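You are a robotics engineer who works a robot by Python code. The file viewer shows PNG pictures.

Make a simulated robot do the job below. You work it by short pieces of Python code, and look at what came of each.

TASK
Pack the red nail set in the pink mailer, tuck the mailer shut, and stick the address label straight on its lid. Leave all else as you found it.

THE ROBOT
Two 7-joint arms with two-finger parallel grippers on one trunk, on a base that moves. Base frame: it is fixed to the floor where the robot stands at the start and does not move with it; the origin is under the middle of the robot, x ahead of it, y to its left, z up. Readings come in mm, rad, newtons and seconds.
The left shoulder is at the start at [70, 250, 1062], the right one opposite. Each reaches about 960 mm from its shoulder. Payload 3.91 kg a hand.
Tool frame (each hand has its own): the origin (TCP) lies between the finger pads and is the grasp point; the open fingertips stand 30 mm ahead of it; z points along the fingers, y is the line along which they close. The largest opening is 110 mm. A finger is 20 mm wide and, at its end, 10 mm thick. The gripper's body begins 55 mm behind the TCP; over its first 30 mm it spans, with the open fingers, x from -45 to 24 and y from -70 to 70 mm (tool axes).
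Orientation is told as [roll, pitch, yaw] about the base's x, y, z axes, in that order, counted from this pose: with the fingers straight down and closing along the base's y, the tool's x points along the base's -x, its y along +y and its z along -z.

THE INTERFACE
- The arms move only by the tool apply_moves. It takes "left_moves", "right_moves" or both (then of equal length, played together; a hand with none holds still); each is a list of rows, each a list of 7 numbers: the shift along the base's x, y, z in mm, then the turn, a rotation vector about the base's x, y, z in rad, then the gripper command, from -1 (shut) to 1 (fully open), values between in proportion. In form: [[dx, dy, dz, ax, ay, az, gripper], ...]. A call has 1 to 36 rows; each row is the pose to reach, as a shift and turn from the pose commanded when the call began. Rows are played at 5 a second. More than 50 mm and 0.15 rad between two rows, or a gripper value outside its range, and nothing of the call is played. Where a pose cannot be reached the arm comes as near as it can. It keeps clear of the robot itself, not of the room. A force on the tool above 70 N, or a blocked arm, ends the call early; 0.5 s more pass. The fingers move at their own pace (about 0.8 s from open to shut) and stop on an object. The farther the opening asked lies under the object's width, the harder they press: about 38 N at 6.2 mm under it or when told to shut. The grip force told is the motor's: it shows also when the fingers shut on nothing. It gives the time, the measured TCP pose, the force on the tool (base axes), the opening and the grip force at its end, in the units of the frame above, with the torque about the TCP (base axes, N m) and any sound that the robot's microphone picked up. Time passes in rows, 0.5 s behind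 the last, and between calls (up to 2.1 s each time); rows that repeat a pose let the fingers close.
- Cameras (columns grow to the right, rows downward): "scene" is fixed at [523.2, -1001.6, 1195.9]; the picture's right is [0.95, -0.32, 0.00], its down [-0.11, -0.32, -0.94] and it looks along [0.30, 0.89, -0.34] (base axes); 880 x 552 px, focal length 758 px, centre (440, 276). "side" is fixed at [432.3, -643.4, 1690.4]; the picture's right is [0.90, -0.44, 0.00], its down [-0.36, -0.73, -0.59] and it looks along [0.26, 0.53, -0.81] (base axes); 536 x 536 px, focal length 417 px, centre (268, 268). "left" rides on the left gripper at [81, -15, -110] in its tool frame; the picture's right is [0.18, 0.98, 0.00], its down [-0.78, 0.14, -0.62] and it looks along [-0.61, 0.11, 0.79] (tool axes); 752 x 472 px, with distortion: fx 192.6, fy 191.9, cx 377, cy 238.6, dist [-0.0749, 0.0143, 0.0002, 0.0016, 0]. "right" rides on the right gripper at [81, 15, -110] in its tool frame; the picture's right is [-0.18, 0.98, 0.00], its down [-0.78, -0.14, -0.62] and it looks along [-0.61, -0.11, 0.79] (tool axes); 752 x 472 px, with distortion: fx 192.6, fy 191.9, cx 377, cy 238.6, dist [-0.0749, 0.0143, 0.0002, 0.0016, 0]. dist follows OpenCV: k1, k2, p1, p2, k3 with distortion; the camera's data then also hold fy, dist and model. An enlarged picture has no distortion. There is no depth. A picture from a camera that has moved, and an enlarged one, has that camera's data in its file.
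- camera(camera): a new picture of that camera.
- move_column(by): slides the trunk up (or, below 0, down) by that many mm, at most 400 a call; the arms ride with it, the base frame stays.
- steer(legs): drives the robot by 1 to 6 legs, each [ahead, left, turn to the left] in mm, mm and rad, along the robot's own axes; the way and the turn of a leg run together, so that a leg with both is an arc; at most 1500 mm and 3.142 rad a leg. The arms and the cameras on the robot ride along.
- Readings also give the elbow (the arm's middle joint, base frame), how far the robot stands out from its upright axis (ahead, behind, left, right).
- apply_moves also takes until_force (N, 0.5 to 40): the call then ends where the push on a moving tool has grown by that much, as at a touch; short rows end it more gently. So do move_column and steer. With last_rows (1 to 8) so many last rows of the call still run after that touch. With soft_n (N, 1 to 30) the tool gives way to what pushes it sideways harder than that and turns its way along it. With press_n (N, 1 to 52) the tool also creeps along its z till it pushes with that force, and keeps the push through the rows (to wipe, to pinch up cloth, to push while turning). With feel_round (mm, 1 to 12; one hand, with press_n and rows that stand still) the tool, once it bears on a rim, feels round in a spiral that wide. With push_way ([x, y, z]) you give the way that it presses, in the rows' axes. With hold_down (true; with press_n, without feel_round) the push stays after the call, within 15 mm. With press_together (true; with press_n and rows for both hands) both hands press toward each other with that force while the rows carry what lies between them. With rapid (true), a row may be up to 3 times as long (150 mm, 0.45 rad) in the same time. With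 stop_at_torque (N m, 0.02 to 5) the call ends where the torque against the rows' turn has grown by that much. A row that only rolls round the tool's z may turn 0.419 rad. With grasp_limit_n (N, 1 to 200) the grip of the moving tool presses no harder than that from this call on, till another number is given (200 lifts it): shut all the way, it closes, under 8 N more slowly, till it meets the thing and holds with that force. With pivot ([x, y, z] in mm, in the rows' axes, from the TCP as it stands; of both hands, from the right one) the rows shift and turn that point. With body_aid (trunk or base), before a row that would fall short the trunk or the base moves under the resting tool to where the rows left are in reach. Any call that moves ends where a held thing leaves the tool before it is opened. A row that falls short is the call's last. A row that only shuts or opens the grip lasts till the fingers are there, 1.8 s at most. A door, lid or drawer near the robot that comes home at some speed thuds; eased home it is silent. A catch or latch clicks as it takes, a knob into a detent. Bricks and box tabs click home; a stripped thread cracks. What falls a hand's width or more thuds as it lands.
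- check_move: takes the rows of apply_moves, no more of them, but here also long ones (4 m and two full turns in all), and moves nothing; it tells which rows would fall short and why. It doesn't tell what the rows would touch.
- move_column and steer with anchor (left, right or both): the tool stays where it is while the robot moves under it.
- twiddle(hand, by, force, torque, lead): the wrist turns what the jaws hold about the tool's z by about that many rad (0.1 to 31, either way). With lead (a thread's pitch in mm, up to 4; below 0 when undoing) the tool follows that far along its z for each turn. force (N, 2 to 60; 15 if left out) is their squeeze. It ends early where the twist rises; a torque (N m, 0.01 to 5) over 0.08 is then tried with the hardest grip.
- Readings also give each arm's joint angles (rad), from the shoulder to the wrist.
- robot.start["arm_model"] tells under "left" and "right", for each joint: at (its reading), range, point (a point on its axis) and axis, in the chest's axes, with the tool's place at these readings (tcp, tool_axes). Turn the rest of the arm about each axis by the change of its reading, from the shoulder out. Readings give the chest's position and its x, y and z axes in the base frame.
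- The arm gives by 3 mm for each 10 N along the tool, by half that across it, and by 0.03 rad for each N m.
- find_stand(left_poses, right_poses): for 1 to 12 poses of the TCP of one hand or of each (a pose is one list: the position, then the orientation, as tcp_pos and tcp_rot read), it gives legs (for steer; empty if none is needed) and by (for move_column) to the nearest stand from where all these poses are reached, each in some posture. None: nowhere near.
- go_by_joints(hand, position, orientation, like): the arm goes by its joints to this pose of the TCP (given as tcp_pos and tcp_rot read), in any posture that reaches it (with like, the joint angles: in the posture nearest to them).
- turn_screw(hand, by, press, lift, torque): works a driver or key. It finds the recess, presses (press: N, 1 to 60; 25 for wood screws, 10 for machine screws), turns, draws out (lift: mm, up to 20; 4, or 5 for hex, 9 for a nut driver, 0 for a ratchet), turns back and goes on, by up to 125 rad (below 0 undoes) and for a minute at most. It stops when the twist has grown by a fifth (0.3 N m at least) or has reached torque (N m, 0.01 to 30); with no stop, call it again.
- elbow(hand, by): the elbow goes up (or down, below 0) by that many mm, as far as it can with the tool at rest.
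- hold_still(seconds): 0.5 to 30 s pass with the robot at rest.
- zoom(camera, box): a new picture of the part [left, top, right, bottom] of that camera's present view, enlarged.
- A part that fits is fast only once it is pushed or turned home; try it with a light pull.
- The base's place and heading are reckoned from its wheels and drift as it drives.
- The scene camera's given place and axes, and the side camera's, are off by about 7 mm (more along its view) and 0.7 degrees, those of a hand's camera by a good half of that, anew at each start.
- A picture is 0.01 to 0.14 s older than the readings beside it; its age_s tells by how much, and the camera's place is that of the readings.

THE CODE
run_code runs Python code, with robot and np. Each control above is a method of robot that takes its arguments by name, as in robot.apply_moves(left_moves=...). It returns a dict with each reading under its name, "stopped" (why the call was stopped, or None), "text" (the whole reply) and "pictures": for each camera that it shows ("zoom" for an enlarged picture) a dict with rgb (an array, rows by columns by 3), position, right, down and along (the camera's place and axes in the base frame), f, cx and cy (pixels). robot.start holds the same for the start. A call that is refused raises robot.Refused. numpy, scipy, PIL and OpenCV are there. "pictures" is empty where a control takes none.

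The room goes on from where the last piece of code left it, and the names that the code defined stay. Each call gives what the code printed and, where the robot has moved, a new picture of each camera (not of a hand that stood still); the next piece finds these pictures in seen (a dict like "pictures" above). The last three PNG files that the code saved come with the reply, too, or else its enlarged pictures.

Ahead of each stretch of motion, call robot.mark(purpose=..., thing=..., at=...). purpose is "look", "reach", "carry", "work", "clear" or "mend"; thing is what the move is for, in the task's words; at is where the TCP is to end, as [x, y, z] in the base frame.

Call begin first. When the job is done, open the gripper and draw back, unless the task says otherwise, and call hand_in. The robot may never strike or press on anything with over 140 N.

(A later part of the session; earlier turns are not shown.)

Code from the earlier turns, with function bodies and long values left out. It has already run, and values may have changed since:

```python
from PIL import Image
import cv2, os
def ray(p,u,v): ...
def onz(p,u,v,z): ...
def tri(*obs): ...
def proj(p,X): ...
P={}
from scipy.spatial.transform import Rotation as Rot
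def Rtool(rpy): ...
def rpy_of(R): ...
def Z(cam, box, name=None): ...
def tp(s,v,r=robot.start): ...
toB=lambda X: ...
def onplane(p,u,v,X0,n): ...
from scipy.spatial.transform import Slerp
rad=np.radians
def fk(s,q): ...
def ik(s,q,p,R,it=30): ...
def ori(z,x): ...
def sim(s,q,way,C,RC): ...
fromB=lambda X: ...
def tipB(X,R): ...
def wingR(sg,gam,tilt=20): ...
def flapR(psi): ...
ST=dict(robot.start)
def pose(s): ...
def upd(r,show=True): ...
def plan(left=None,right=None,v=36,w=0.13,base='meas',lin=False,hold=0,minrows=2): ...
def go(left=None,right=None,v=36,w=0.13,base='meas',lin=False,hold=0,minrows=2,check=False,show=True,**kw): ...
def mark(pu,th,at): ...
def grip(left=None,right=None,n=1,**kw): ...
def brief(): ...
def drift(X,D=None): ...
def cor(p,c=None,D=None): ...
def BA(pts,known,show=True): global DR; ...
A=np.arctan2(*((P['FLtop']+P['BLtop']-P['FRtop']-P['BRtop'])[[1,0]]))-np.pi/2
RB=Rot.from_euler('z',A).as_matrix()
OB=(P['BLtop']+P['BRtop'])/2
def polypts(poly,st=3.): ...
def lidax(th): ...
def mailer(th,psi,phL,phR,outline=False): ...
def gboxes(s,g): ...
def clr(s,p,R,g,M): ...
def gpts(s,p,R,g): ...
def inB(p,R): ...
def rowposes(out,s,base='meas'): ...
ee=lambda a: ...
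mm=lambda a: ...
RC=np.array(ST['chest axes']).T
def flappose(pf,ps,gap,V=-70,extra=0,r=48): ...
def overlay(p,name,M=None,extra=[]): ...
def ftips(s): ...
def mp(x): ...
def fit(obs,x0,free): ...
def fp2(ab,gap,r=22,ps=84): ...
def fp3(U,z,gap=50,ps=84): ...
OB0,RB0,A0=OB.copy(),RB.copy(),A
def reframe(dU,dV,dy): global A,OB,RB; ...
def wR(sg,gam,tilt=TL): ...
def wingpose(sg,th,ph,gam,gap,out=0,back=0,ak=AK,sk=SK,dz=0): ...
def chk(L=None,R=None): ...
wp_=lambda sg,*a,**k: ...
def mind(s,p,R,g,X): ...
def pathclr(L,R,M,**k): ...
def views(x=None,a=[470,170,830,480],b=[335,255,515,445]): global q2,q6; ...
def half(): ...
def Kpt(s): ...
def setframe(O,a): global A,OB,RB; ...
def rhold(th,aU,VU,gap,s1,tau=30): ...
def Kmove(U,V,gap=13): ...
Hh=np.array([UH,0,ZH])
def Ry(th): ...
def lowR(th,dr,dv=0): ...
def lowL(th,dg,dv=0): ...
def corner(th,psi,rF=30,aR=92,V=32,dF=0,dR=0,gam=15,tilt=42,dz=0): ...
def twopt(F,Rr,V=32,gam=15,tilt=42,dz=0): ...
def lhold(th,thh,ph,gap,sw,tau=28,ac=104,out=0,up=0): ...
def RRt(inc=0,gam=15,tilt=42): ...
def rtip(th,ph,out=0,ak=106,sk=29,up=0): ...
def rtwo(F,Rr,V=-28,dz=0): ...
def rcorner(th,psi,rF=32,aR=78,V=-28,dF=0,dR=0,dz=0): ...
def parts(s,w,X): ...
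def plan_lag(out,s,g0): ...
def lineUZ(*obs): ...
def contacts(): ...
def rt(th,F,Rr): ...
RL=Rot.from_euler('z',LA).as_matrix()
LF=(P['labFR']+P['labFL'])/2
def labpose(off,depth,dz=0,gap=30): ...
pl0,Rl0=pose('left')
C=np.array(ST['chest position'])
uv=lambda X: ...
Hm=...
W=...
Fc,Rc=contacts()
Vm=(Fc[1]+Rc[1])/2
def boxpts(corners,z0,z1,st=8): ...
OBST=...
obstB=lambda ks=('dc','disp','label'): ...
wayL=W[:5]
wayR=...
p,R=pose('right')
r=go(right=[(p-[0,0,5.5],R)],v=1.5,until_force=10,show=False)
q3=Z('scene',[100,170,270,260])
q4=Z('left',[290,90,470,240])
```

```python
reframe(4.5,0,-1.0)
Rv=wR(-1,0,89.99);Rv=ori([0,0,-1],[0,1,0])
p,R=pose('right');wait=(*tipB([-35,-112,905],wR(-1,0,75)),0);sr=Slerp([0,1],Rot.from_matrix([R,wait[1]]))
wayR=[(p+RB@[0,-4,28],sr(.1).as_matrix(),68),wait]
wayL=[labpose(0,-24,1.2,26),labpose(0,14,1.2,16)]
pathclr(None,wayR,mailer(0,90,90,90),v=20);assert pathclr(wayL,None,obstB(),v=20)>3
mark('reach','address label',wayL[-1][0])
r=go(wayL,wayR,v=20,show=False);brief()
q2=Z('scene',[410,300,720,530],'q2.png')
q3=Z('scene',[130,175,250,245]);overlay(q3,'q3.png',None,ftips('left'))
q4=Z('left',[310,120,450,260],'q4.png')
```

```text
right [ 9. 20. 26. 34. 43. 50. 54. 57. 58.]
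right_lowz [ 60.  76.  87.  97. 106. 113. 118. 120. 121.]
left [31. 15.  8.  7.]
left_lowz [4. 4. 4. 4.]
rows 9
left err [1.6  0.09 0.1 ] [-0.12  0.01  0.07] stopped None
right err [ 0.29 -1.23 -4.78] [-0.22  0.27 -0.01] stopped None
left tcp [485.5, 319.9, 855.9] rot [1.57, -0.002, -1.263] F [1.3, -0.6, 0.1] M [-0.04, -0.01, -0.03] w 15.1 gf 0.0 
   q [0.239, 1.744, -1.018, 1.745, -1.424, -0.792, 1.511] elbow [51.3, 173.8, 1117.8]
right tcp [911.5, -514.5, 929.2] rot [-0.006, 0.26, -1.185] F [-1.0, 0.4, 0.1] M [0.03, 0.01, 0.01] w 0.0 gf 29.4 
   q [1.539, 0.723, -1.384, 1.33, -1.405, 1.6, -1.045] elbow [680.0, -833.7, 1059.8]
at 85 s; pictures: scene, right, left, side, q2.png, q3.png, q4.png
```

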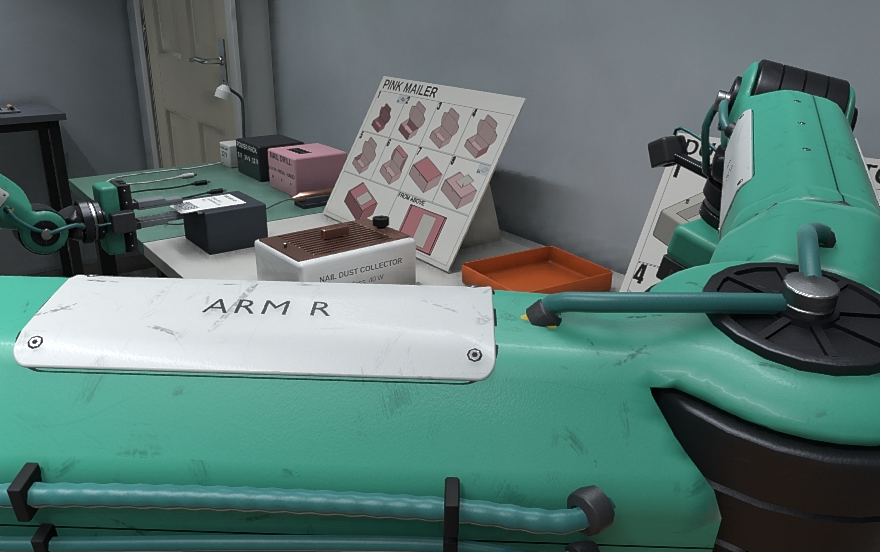

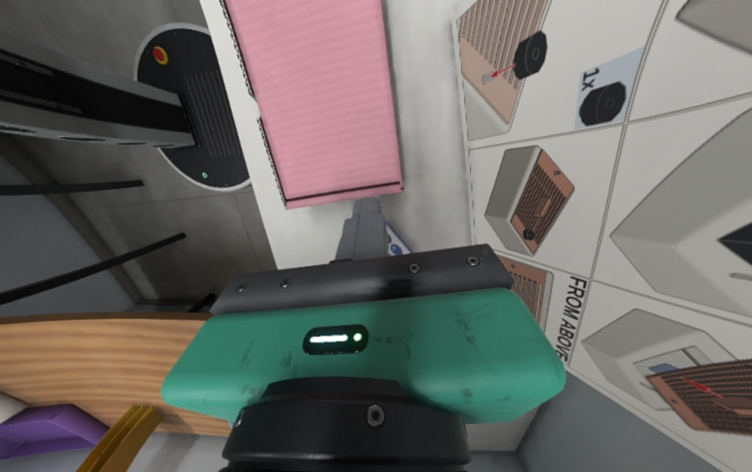

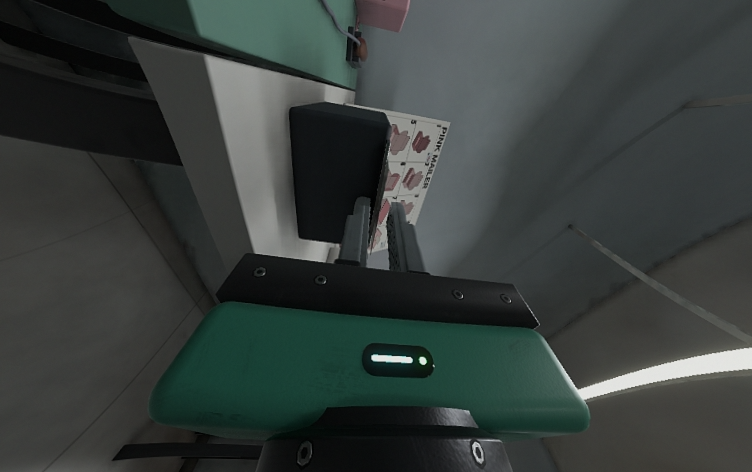

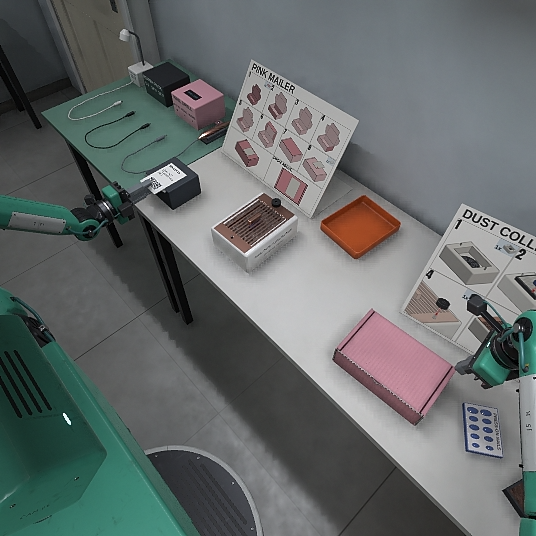

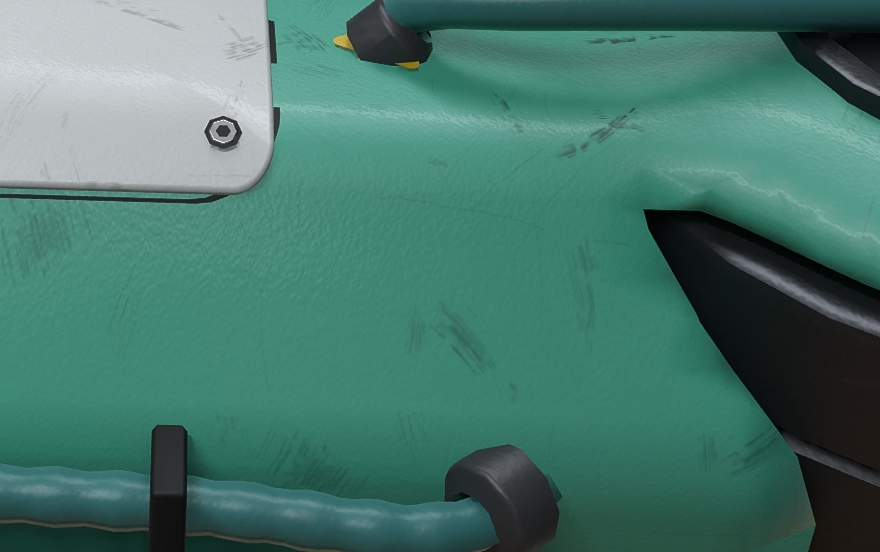

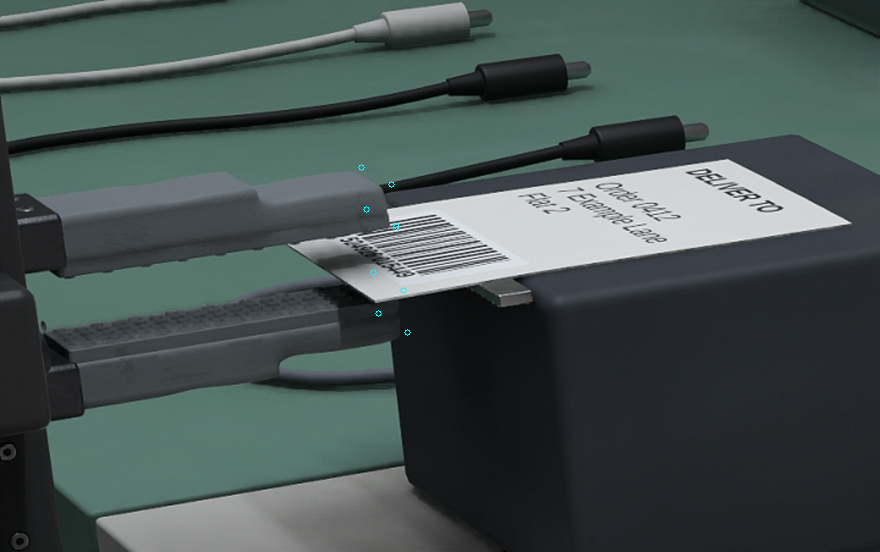

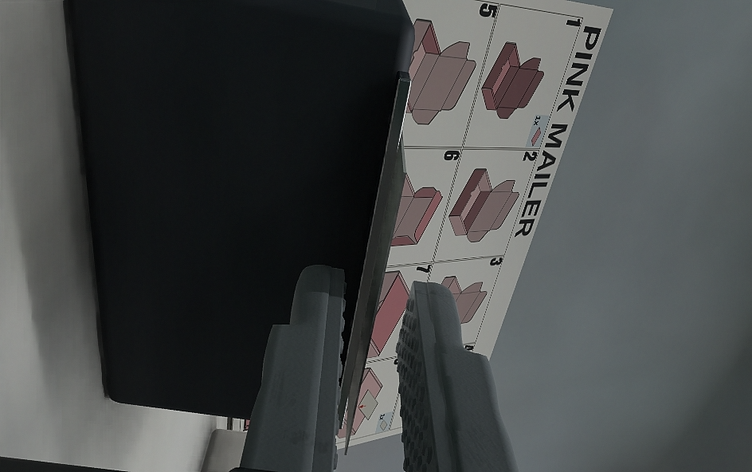

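```python
mark('reach','address label',pose('left')[0])
r=grip(left=0);brief()
p,R=pose('left');pg,Rg=p.copy(),R.copy()
LT={k:(P[k]+[0,0,1.2]-p)@R for k in('labFL','labFR','labBR','labBL')};print(LT)
piv=(P['labBR']+P['labBL'])/2
def peel(ang,up):
    Q=Rot.from_rotvec(RL[:,1]*rad(ang)).as_matrix();return (piv+Q@(p-piv)+[0,0,up],Q@R,0)
mark('carry','address label',peel(10,22)[0])
r=go(left=[peel(5,0),peel(10,2),peel(10,22)],v=6,until_force=10,show=False);brief()
q3=Z('scene',[120,160,280,260],'q3.png')
q4=Z('left',[270,90,470,260],'q4.png')
q6=Z('side',[325,300,465,430],'q6.png')
```

```text
left tcp [485.2, 319.2, 856.0] rot [1.568, -0.002, -1.261] F [-0.4, 0.1, 0.3] M [0.04, 0.04, 0.03] w 0.1 gf 37.1 
   q [0.239, 1.745, -1.018, 1.747, -1.424, -0.792, 1.513] elbow [53.0, 174.9, 1119.6]
right tcp [911.5, -514.2, 929.3] rot [-0.006, 0.26, -1.185] F [0.3, 0.7, -0.4] M [0.02, 0.0, 0.01] w 0.0 gf 29.4 
   q [1.539, 0.723, -1.384, 1.33, -1.405, 1.6, -1.045] elbow [684.0, -832.4, 1059.6]
{'labFL': array([38.81,  0.05, 15.15]), 'labFR': array([-36.96,  -0.37,  14.75]), 'labBR': array([-37.74,   1.65, 128.89]), 'labBL': array([ 38.85,   1.71, 129.46])}
rows 9
left err [ 0.05  1.01 -1.33] [-0.01 -0.09 -0.3 ] stopped None
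left tcp [487.1, 320.8, 899.1] rot [1.395, -0.002, -1.266] F [0.4, -0.3, -0.5] M [0.0, -0.02, 0.02] w 0.1 gf 36.6 
   q [0.26, 1.888, -0.949, 1.822, -1.372, -0.539, 1.566] elbow [44.3, 159.4, 1173.9]
right tcp [911.5, -514.3, 929.3] rot [-0.006, 0.26, -1.185] F [-0.5, 0.4, -0.3] M [0.0, 0.04, -0.02] w 0.0 gf 29.7 
   q [1.539, 0.723, -1.384, 1.33, -1.405, 1.6, -1.045] elbow [684.0, -832.4, 1059.6]
at 88 s; pictures: scene, left, side, q3.png, q4.png, q6.png
```

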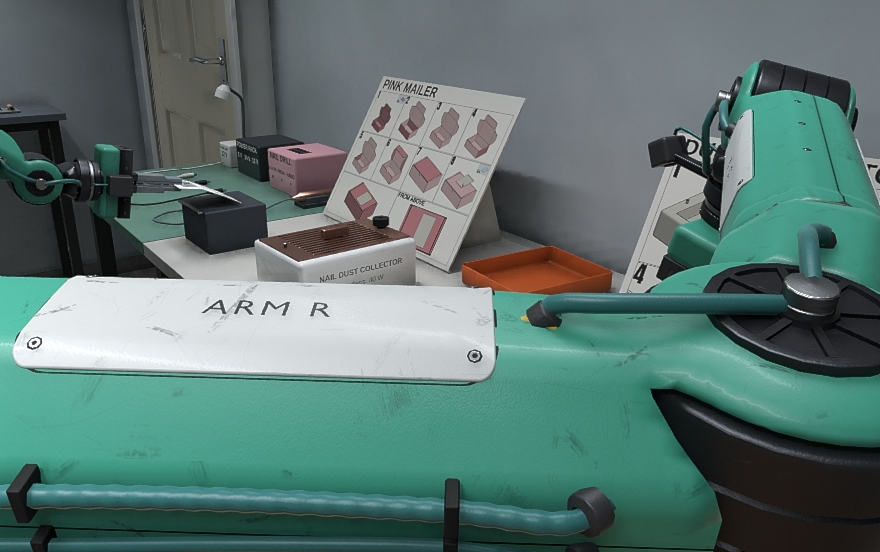

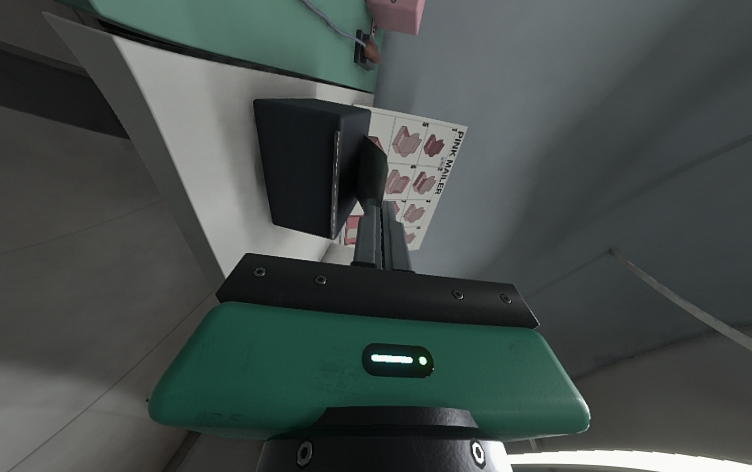

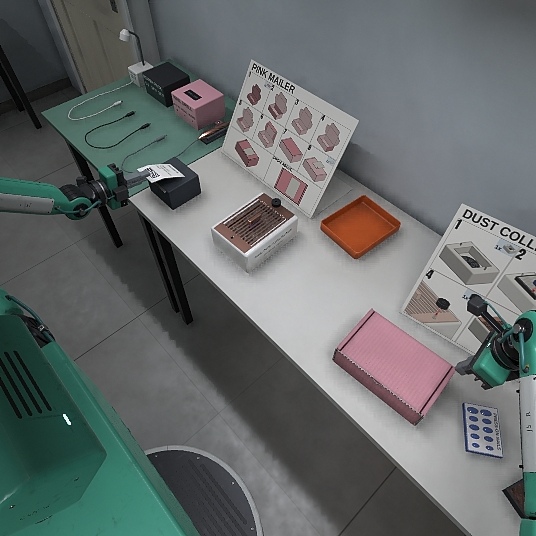

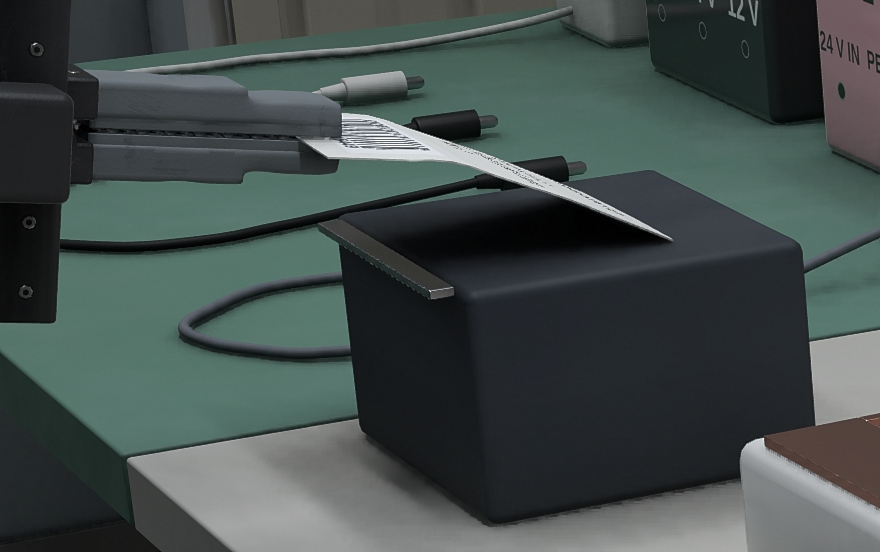

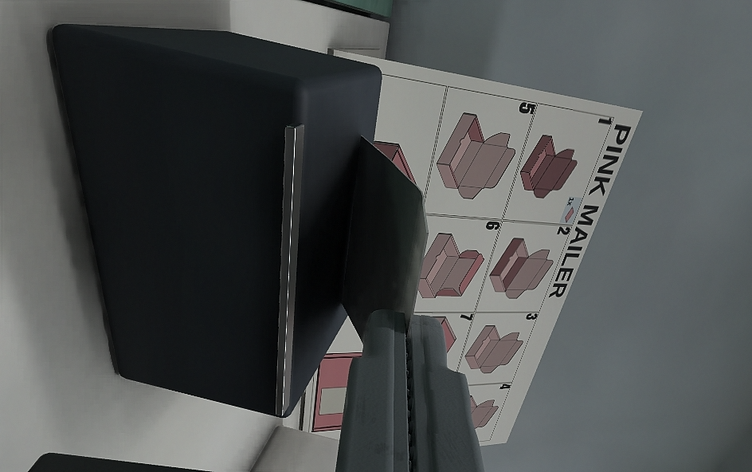

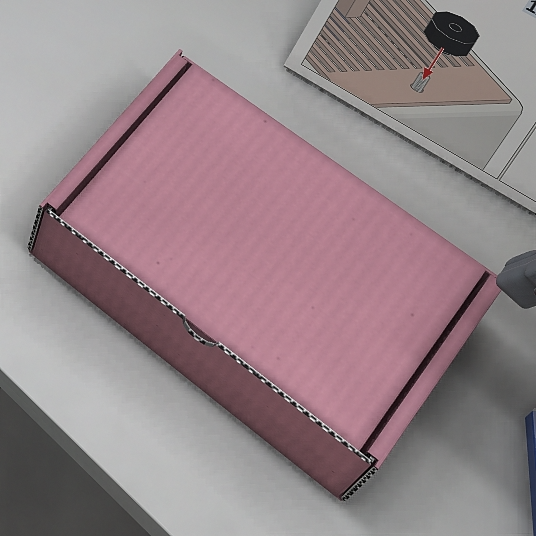

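```python
Xb,e=tri((cor(q3),672,241),(cor(q4),342,305));p,R=pose('left');print(Xb,e,(Xb-p)@R)
x=fit([(q6,'FLtop',40,206),(q6,'FLbot',27,253),(q6,'BLtop',180,49),(q6,'FRtop',378,468),(q6,'FRbot',342,502)],[0,0,0,0,90,90,90],[0,1,2])
reframe(*x[:3]);print(np.degrees(A-A0),RB0.T@(OB-OB0))
q1=Z('right',[215,0,425,220],'q1.png')
q7=Z('side',[125,145,205,215],'q7.png')
```

```text
[612.29 319.17 856.12] [0.5, 0.5] [-39.04 -21.59 124.63]
fit [-0.4  -2.08 -0.59  0.   90.   90.   90.  ] res [ 0.16  0.03  0.69 -0.82 -0.73  0.96 -0.46  0.18  0.35 -0.21]
4.792460859791649 [28.33 13.9   0.  ]
at 88 s; pictures: q1.png, q7.png
```

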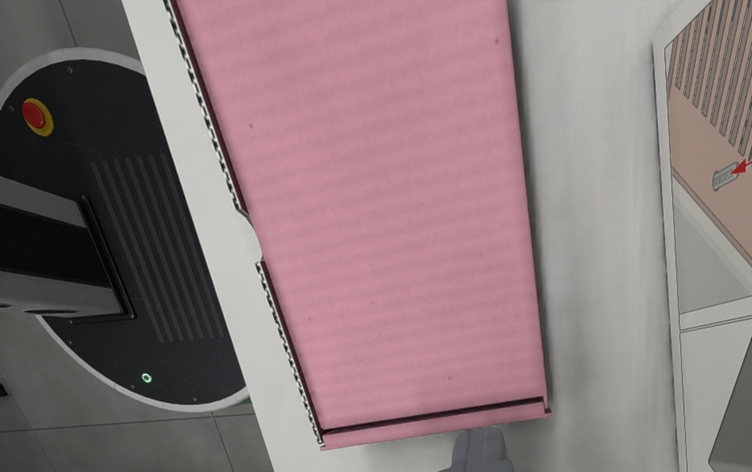

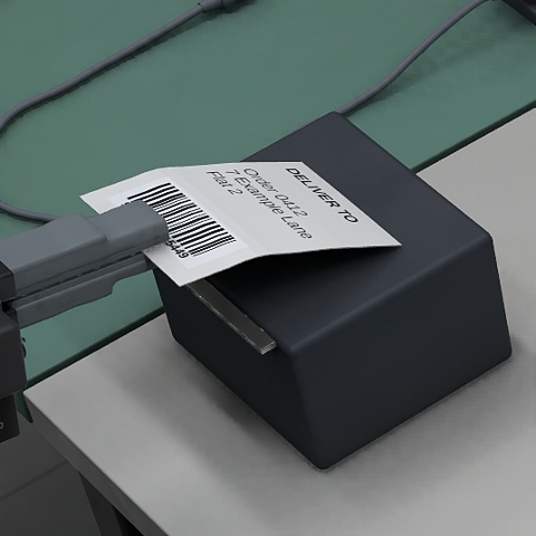

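```python
VL=-18
def putpose(U,z,pitch=0,gap=0,V=None,yaw=0):
    R=Rot.from_euler('y',rad(pitch)).as_matrix()@Rot.from_euler('z',rad(yaw)).as_matrix()@ori([1,0,0],[0,1,0]);return (*tipB([U,VL if V is None else V,z],R),gap)
Rh=labpose(0,0)[1];top=putpose(-112,930)
wayL=[(RB0@[560,150,945],Rh,0),(RB0@[572,10,968],Rh,0),(RB0@[595,-250,968],Rh,0),(RB0@[600,-480,955],top[1],0),top]
print(uv(pose('left')[0]),uv(top[0]))
assert pathclr(wayL,None,dict(mailer(0,90,90,90),R=gpts('right',*inB(*pose('right')),0),**obstB(('dc','disp'))),v=38)>15
out,_=plan(wayL,v=38);t=robot.check_move(**out)['text'];print(t);assert 'every row' in t
mark('carry','address label',putpose(-112,858)[0])
r=go(left=wayL,v=38,hold=1,show=False);brief();print(uv(ST['left_elbow']),toB(pose('left')[0]))
q1=Z('right',[130,0,450,220],'q1.png')
q4=Z('left',[250,70,470,270],'q4.png')
q6=Z('side',[315,300,465,440],'q6.png')
```

```text
[559.1  166.11 899.1 ] [ 607.08 -664.4   930.  ]
left [ 47.  77.  88.  94.  99. 111.  90.  81.  80.  79.  79.  77.  75.  86. 109. 131. 135. 103.  77.  63.  61.  60.  60.  59.  59.]
left_lowz [ 72.  92. 102. 110. 115. 117. 117. 117. 117. 117. 117. 117. 117. 116. 115. 113. 110. 107. 104. 101.  97.  92.  86.  81.  78.]
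every row is in reach
rows 26
left err [ 0.62 -1.42  2.4 ] [-0.01 -0.14  0.09] stopped None
left tcp [774.0, -461.7, 932.4] rot [1.573, -0.001, -1.192] F [0.3, 0.0, 0.2] M [0.03, 0.0, 0.03] w 0.1 gf 37.0 
   q [0.754, -0.195, -1.208, 1.653, -0.866, -1.569, -0.445] elbow [456.0, -215.7, 787.7]
right tcp [911.7, -516.6, 929.0] rot [-0.006, 0.262, -1.185] F [0.0, 0.1, -0.3] M [0.0, 0.0, -0.01] w 0.0 gf 29.1 
   q [1.541, 0.723, -1.382, 1.332, -1.405, 1.602, -1.044] elbow [684.0, -832.4, 1059.6]
[ 374.06 -338.44  787.7 ] [-141.95  -19.55  932.4 ]
at 94 s; pictures: scene, left, side, q1.png, q4.png, q6.png
```

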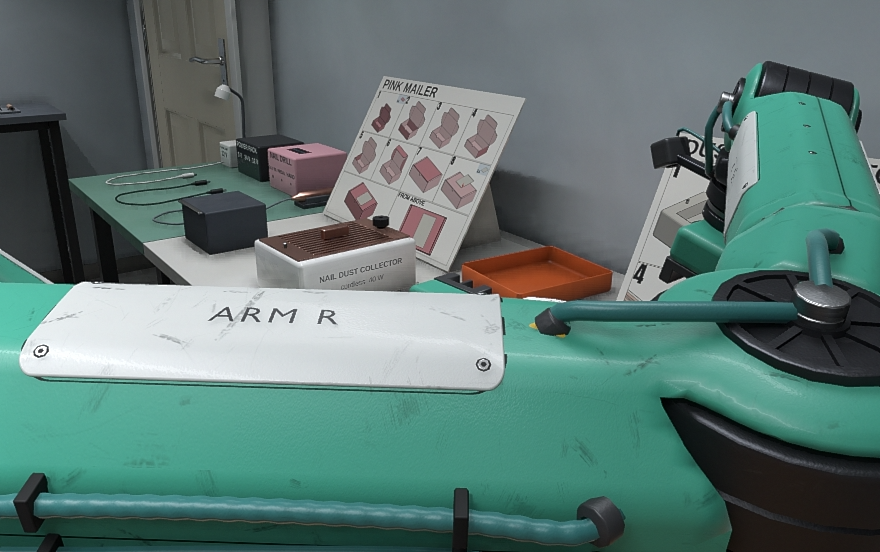

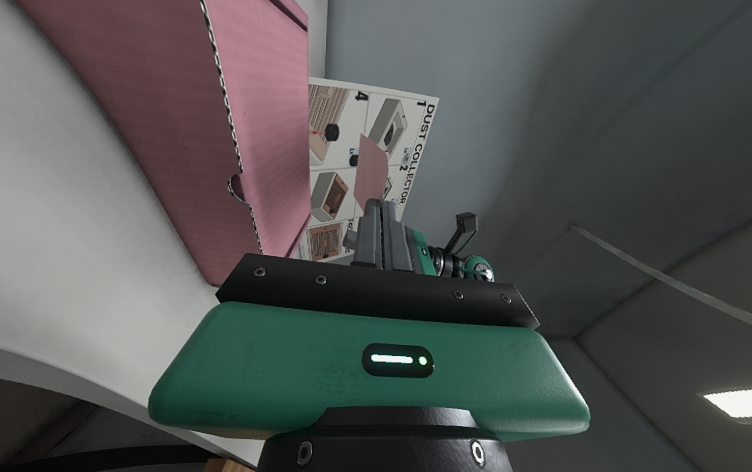

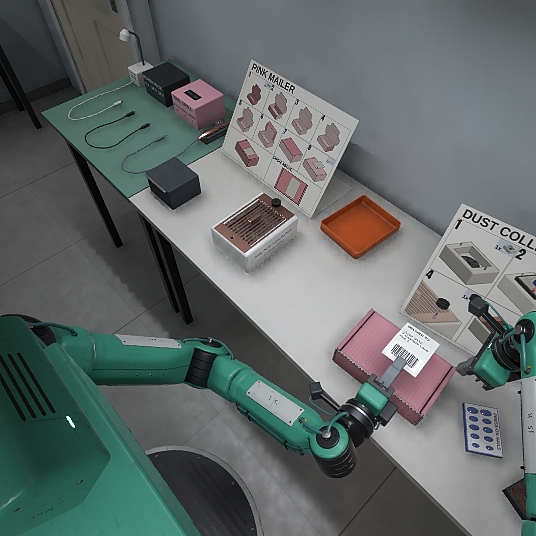

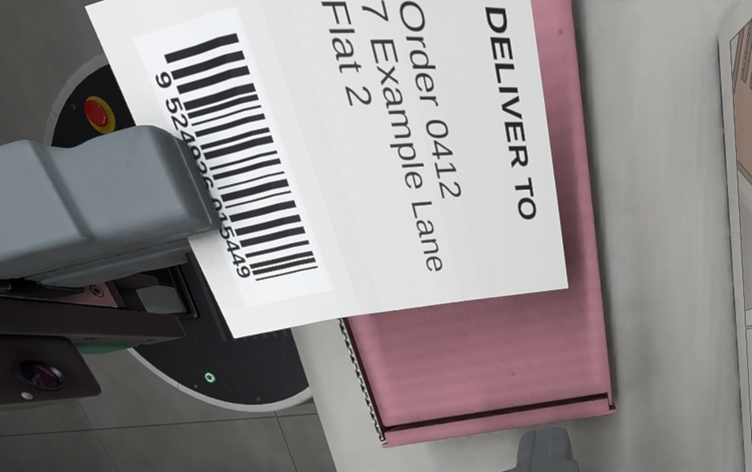

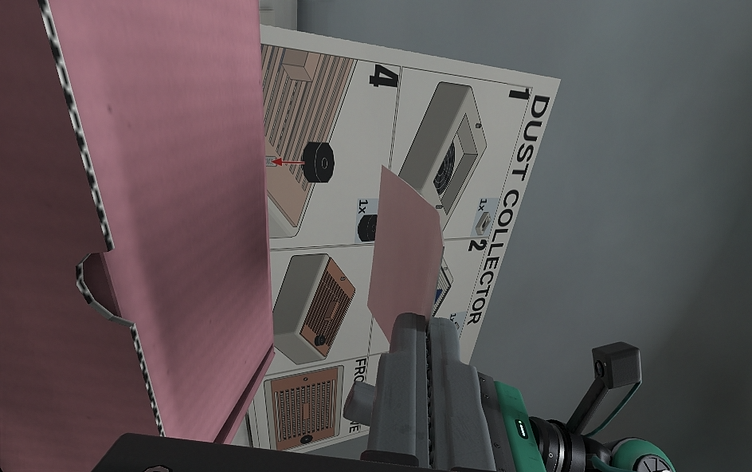

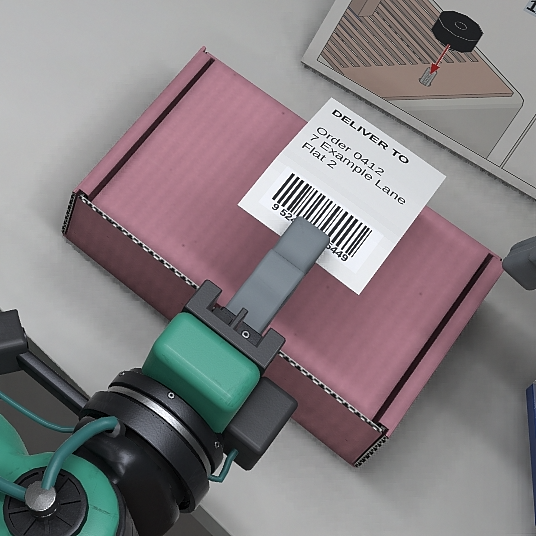

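```python
import inspect
brief()
print(OB,RB,A,VL,LT)
```

```text
left tcp [774.0, -461.7, 932.4] rot [1.573, -0.001, -1.192] F [0.3, 0.0, 0.2] M [0.03, 0.0, 0.03] w 0.1 gf 37.0 
   q [0.754, -0.195, -1.208, 1.653, -0.866, -1.569, -0.445] elbow [456.0, -215.7, 787.7]
right tcp [911.7, -516.6, 929.0] rot [-0.006, 0.262, -1.185] F [0.0, 0.1, -0.3] M [0.0, 0.0, -0.01] w 0.0 gf 29.1 
   q [1.541, 0.723, -1.382, 1.332, -1.405, 1.602, -1.044] elbow [684.0, -832.4, 1059.6]
[ 898.76 -391.24    0.  ] [[ 0.93 -0.37  0.  ]
 [ 0.37  0.93  0.  ]
 [ 0.    0.    1.  ]] 0.3772447170028778 -18 {'labFL': array([38.81,  0.05, 15.15]), 'labFR': array([-36.96,  -0.37,  14.75]), 'labBR': array([-37.74,   1.65, 128.89]), 'labBL': array([ 38.85,   1.71, 129.46])}
at 94 s; pictures: none, as the robot has not moved
```

```python
ps={c:robot.camera(camera=c)['pictures'][c] for c in ['side','left','right','scene']}
for c in ps: ps[c]['cam']=c
Image.fromarray(ps['side']['rgb']).resize((1072,1072),Image.LANCZOS).save('a.png')
Image.fromarray(np.vstack([ps['left']['rgb'],ps['right']['rgb']])).save('b.png')
Image.fromarray(ps['scene']['rgb']).save('c.png')
```

```text
at 94 s; pictures: a.png, b.png, c.png
```

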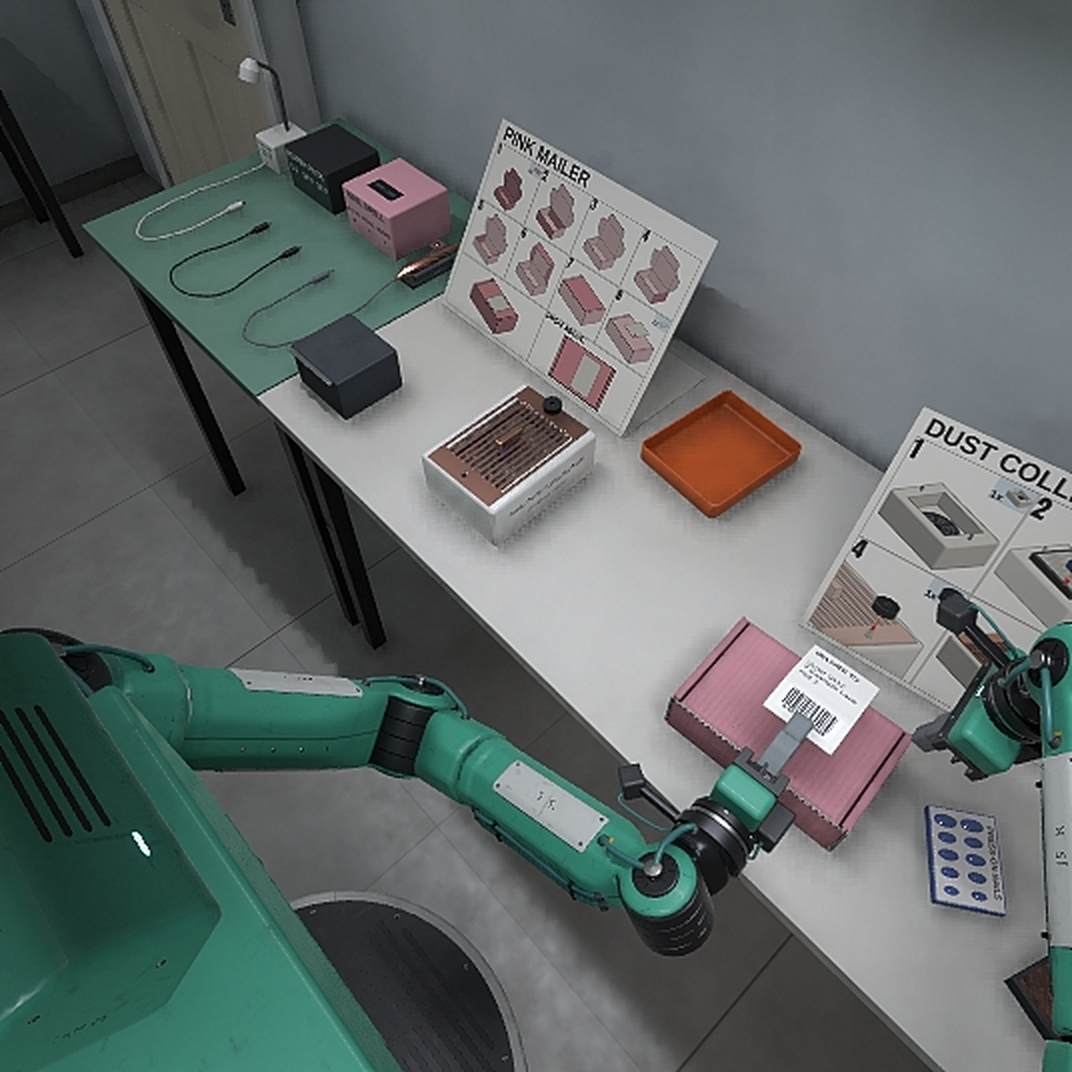

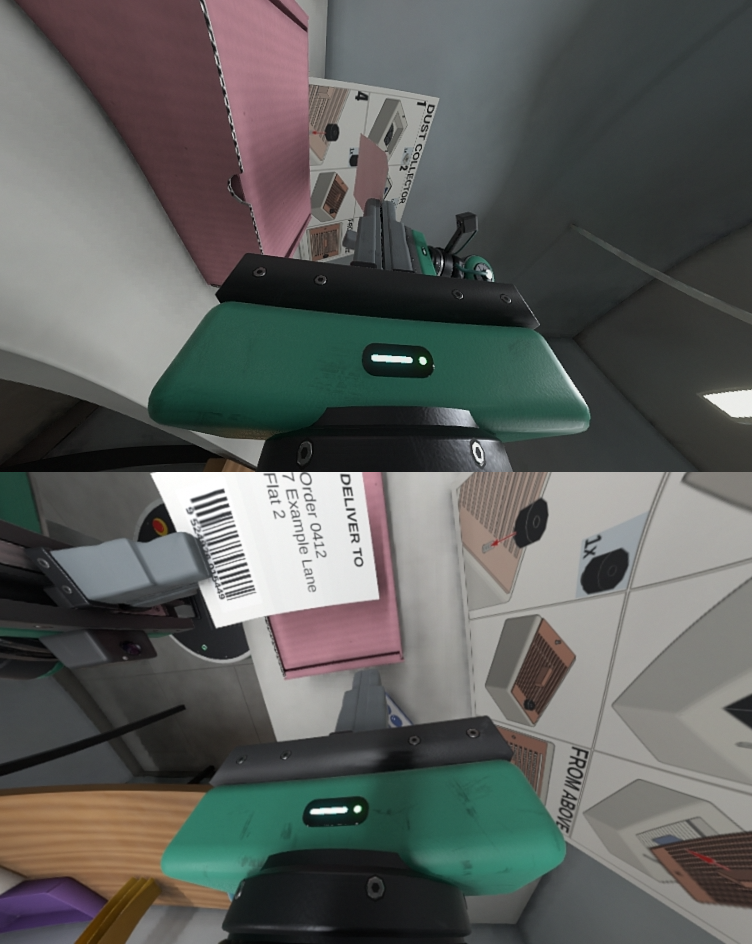

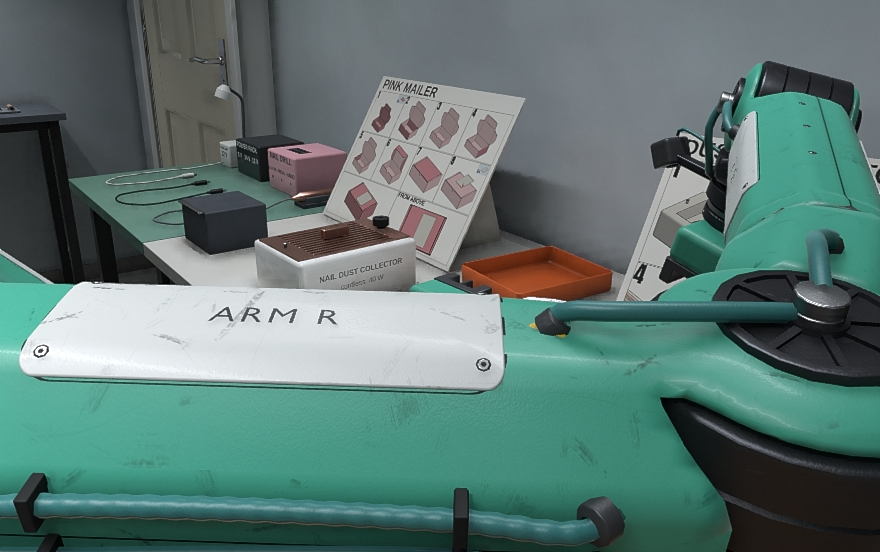

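```python
q6=Z('side',[325,298,465,438]);Image.fromarray(q6['rgb']).resize((1072,1072),Image.LANCZOS).save('a.png')
qb=Z('scene',[330,150,510,263],'b.png')
print(q6['rgb'].shape)
```

```text
(536, 536, 3)
at 94 s; pictures: a.png, b.png
```

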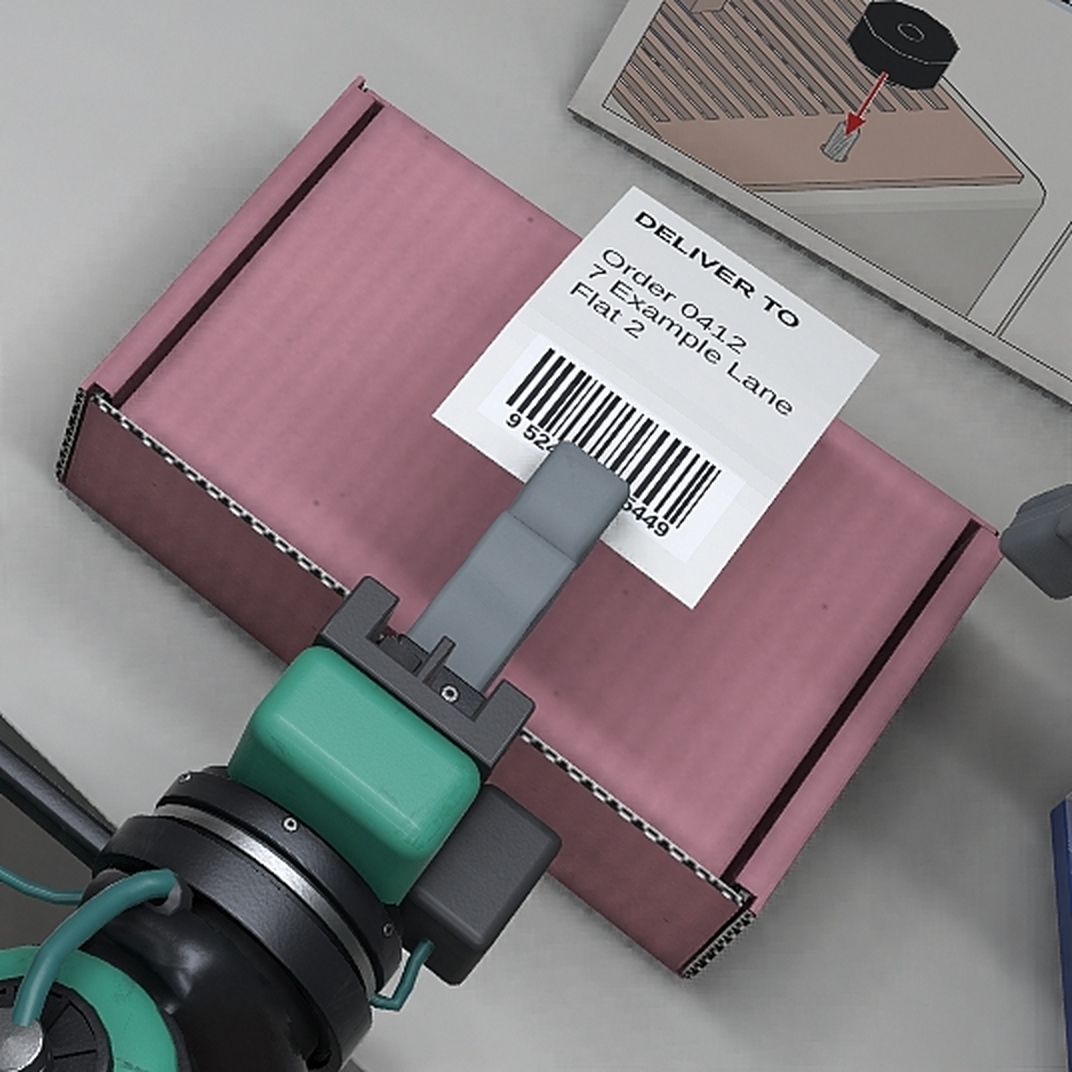

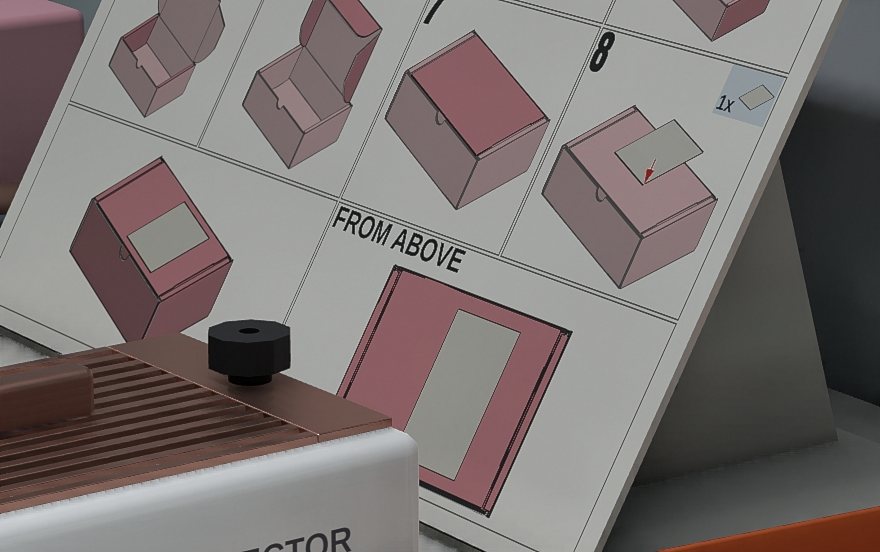

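```python
c=cor(q6)
def P(u,v,z): return toB(onz(c,(u+.5)/2-.5,(v+.5)/2-.5,z))
FL,FR,BL,BR=P(433,416,932.4),P(694,608,932.4),P(634,186,910),P(880,355,910)
print(FL,FR,BL,BR)
def ang(a,b): d=a-b;return np.degrees(np.arctan2(-d[0],d[1])),np.linalg.norm(d)
print('label front',ang(FL,FR),'back',ang(BL,BR))
bFL,bFR,bBL,bBR=P(80,388,845.5),P(756,914,845.5),P(359,76,845.5),P(1001,533,845.5)
print(bFL,bFR,bBL,bBR,ang(bFL,bFR),ang(bBL,bBR))
print('left side',np.degrees(np.arctan2(*(bBL-bFL)[[1,0]])),'right',np.degrees(np.arctan2(*(bBR-bFR)[[1,0]])))
print('front wall top',P(100,400,845.5),P(738,895,845.5),ang(P(100,400,845.5),P(738,895,845.5)))
print('lid back edge',P(385,103,845.8),P(972,520,845.8))
print(inB('left') if True else '')
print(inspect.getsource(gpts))
```

```text
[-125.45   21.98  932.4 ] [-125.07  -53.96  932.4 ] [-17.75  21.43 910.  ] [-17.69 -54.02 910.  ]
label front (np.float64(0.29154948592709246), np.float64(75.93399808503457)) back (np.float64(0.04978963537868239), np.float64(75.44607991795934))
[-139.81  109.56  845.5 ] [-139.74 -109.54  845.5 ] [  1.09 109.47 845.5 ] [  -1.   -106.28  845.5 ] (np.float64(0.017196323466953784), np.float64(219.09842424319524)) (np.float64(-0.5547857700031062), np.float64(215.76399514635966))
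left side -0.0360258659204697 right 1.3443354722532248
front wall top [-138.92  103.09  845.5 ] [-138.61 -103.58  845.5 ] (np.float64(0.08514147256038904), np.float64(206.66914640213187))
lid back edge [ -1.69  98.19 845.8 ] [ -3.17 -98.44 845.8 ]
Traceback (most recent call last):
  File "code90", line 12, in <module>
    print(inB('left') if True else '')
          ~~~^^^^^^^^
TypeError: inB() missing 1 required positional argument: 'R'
at 94 s; pictures: none, as the robot has not moved
```

```python
Rv=ori([0,0,-1],[0,1,0])
print(RB.T@pose('right')[1])
L=[putpose(-106.5,877,5),putpose(-110,861,14)]
Rr=[(*tipB([-33,-72,899],wR(-1,0,81)),0),(*tipB([-31,-17,868],Rv),0)]
chk(L,Rr)
M=dict(mailer(0,90,90,90));print(M.keys())
ob=obstB();print(type(ob), ob.keys() if isinstance(ob,dict) else np.shape(ob))
print(pathclr(L,Rr,M,v=14,w=.05))
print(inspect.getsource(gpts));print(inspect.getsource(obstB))
```

```text
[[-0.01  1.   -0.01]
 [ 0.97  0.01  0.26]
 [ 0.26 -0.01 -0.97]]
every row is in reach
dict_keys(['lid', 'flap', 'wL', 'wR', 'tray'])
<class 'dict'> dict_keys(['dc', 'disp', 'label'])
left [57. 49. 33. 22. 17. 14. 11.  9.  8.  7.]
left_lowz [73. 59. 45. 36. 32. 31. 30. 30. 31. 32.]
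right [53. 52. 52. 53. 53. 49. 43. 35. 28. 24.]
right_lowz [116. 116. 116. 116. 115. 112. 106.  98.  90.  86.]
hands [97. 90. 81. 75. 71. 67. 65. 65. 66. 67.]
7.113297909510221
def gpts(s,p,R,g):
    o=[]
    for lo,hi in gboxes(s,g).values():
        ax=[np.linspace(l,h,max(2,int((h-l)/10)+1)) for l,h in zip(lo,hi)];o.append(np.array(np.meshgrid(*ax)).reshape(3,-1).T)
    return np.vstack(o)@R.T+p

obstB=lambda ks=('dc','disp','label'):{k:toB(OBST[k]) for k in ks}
at 94 s; pictures: scene, side
```

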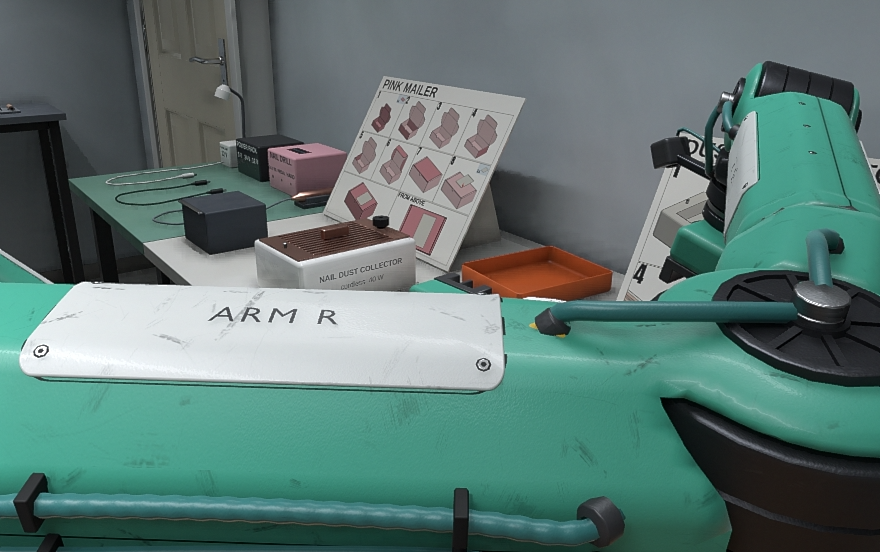

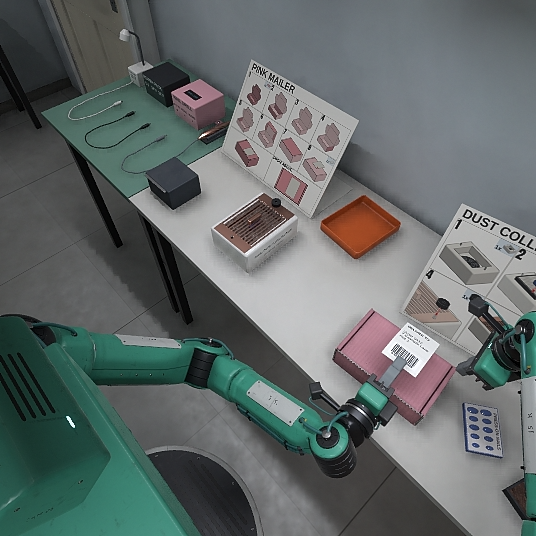

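```python
M2=dict(M);M2.update(obstB(('dc',)))
assert pathclr(L,Rr,M2,v=14,w=.05)>5
mark('carry','address label',L[-1][0])
r=go(L,Rr,v=14,w=.05,show=False)
brief()
for s in('left','right'):
    p,R=pose(s);print(s,'tip',toB(p+30*R[:,2]))
q6=Z('side',[325,298,465,438]);Image.fromarray(q6['rgb']).resize((1072,1072),Image.LANCZOS).save('a.png')
q4=Z('left',[280,100,480,225],'b.png')
q1=Z('right',[200,100,520,300],'c.png')
```

```text
left [57. 49. 33. 22. 17. 14. 11.  9.  8.  7.]
left_lowz [73. 59. 45. 36. 32. 31. 30. 30. 31. 32.]
right [53. 52. 52. 53. 53. 49. 43. 35. 28. 24.]
right_lowz [116. 116. 116. 116. 115. 112. 106.  98.  90.  86.]
hands [97. 90. 81. 75. 71. 67. 65. 65. 66. 67.]
rows 10
left err [-1.17 -0.19 -1.06] [ 0.13 -0.17  0.2 ] stopped None
right err [-0.21 -0.14  1.5 ] [0.01 0.13 0.03] stopped None
left tcp [774.9, -459.4, 867.2] rot [1.33, 0.001, -1.19] F [-0.5, -0.3, 0.0] M [-0.01, 0.0, 0.0] w 0.1 gf 37.8 
   q [0.674, -0.208, -1.154, 1.623, -0.716, -1.592, -0.463] elbow [434.9, -229.8, 762.7]
right tcp [876.0, -418.6, 899.5] rot [-0.002, 0.001, -1.193] F [-0.6, 0.4, 0.3] M [-0.05, -0.02, -0.03] w 0.0 gf 29.8 
   q [1.576, 0.503, -1.503, 1.375, -1.583, 1.639, -0.787] elbow [705.4, -749.6, 1066.8]
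left tip [-111.13  -17.63  860.05]
right tip [-31.3  -17.02 869.5 ]
at 97 s; pictures: scene, right, left, side, a.png, b.png, c.png
```

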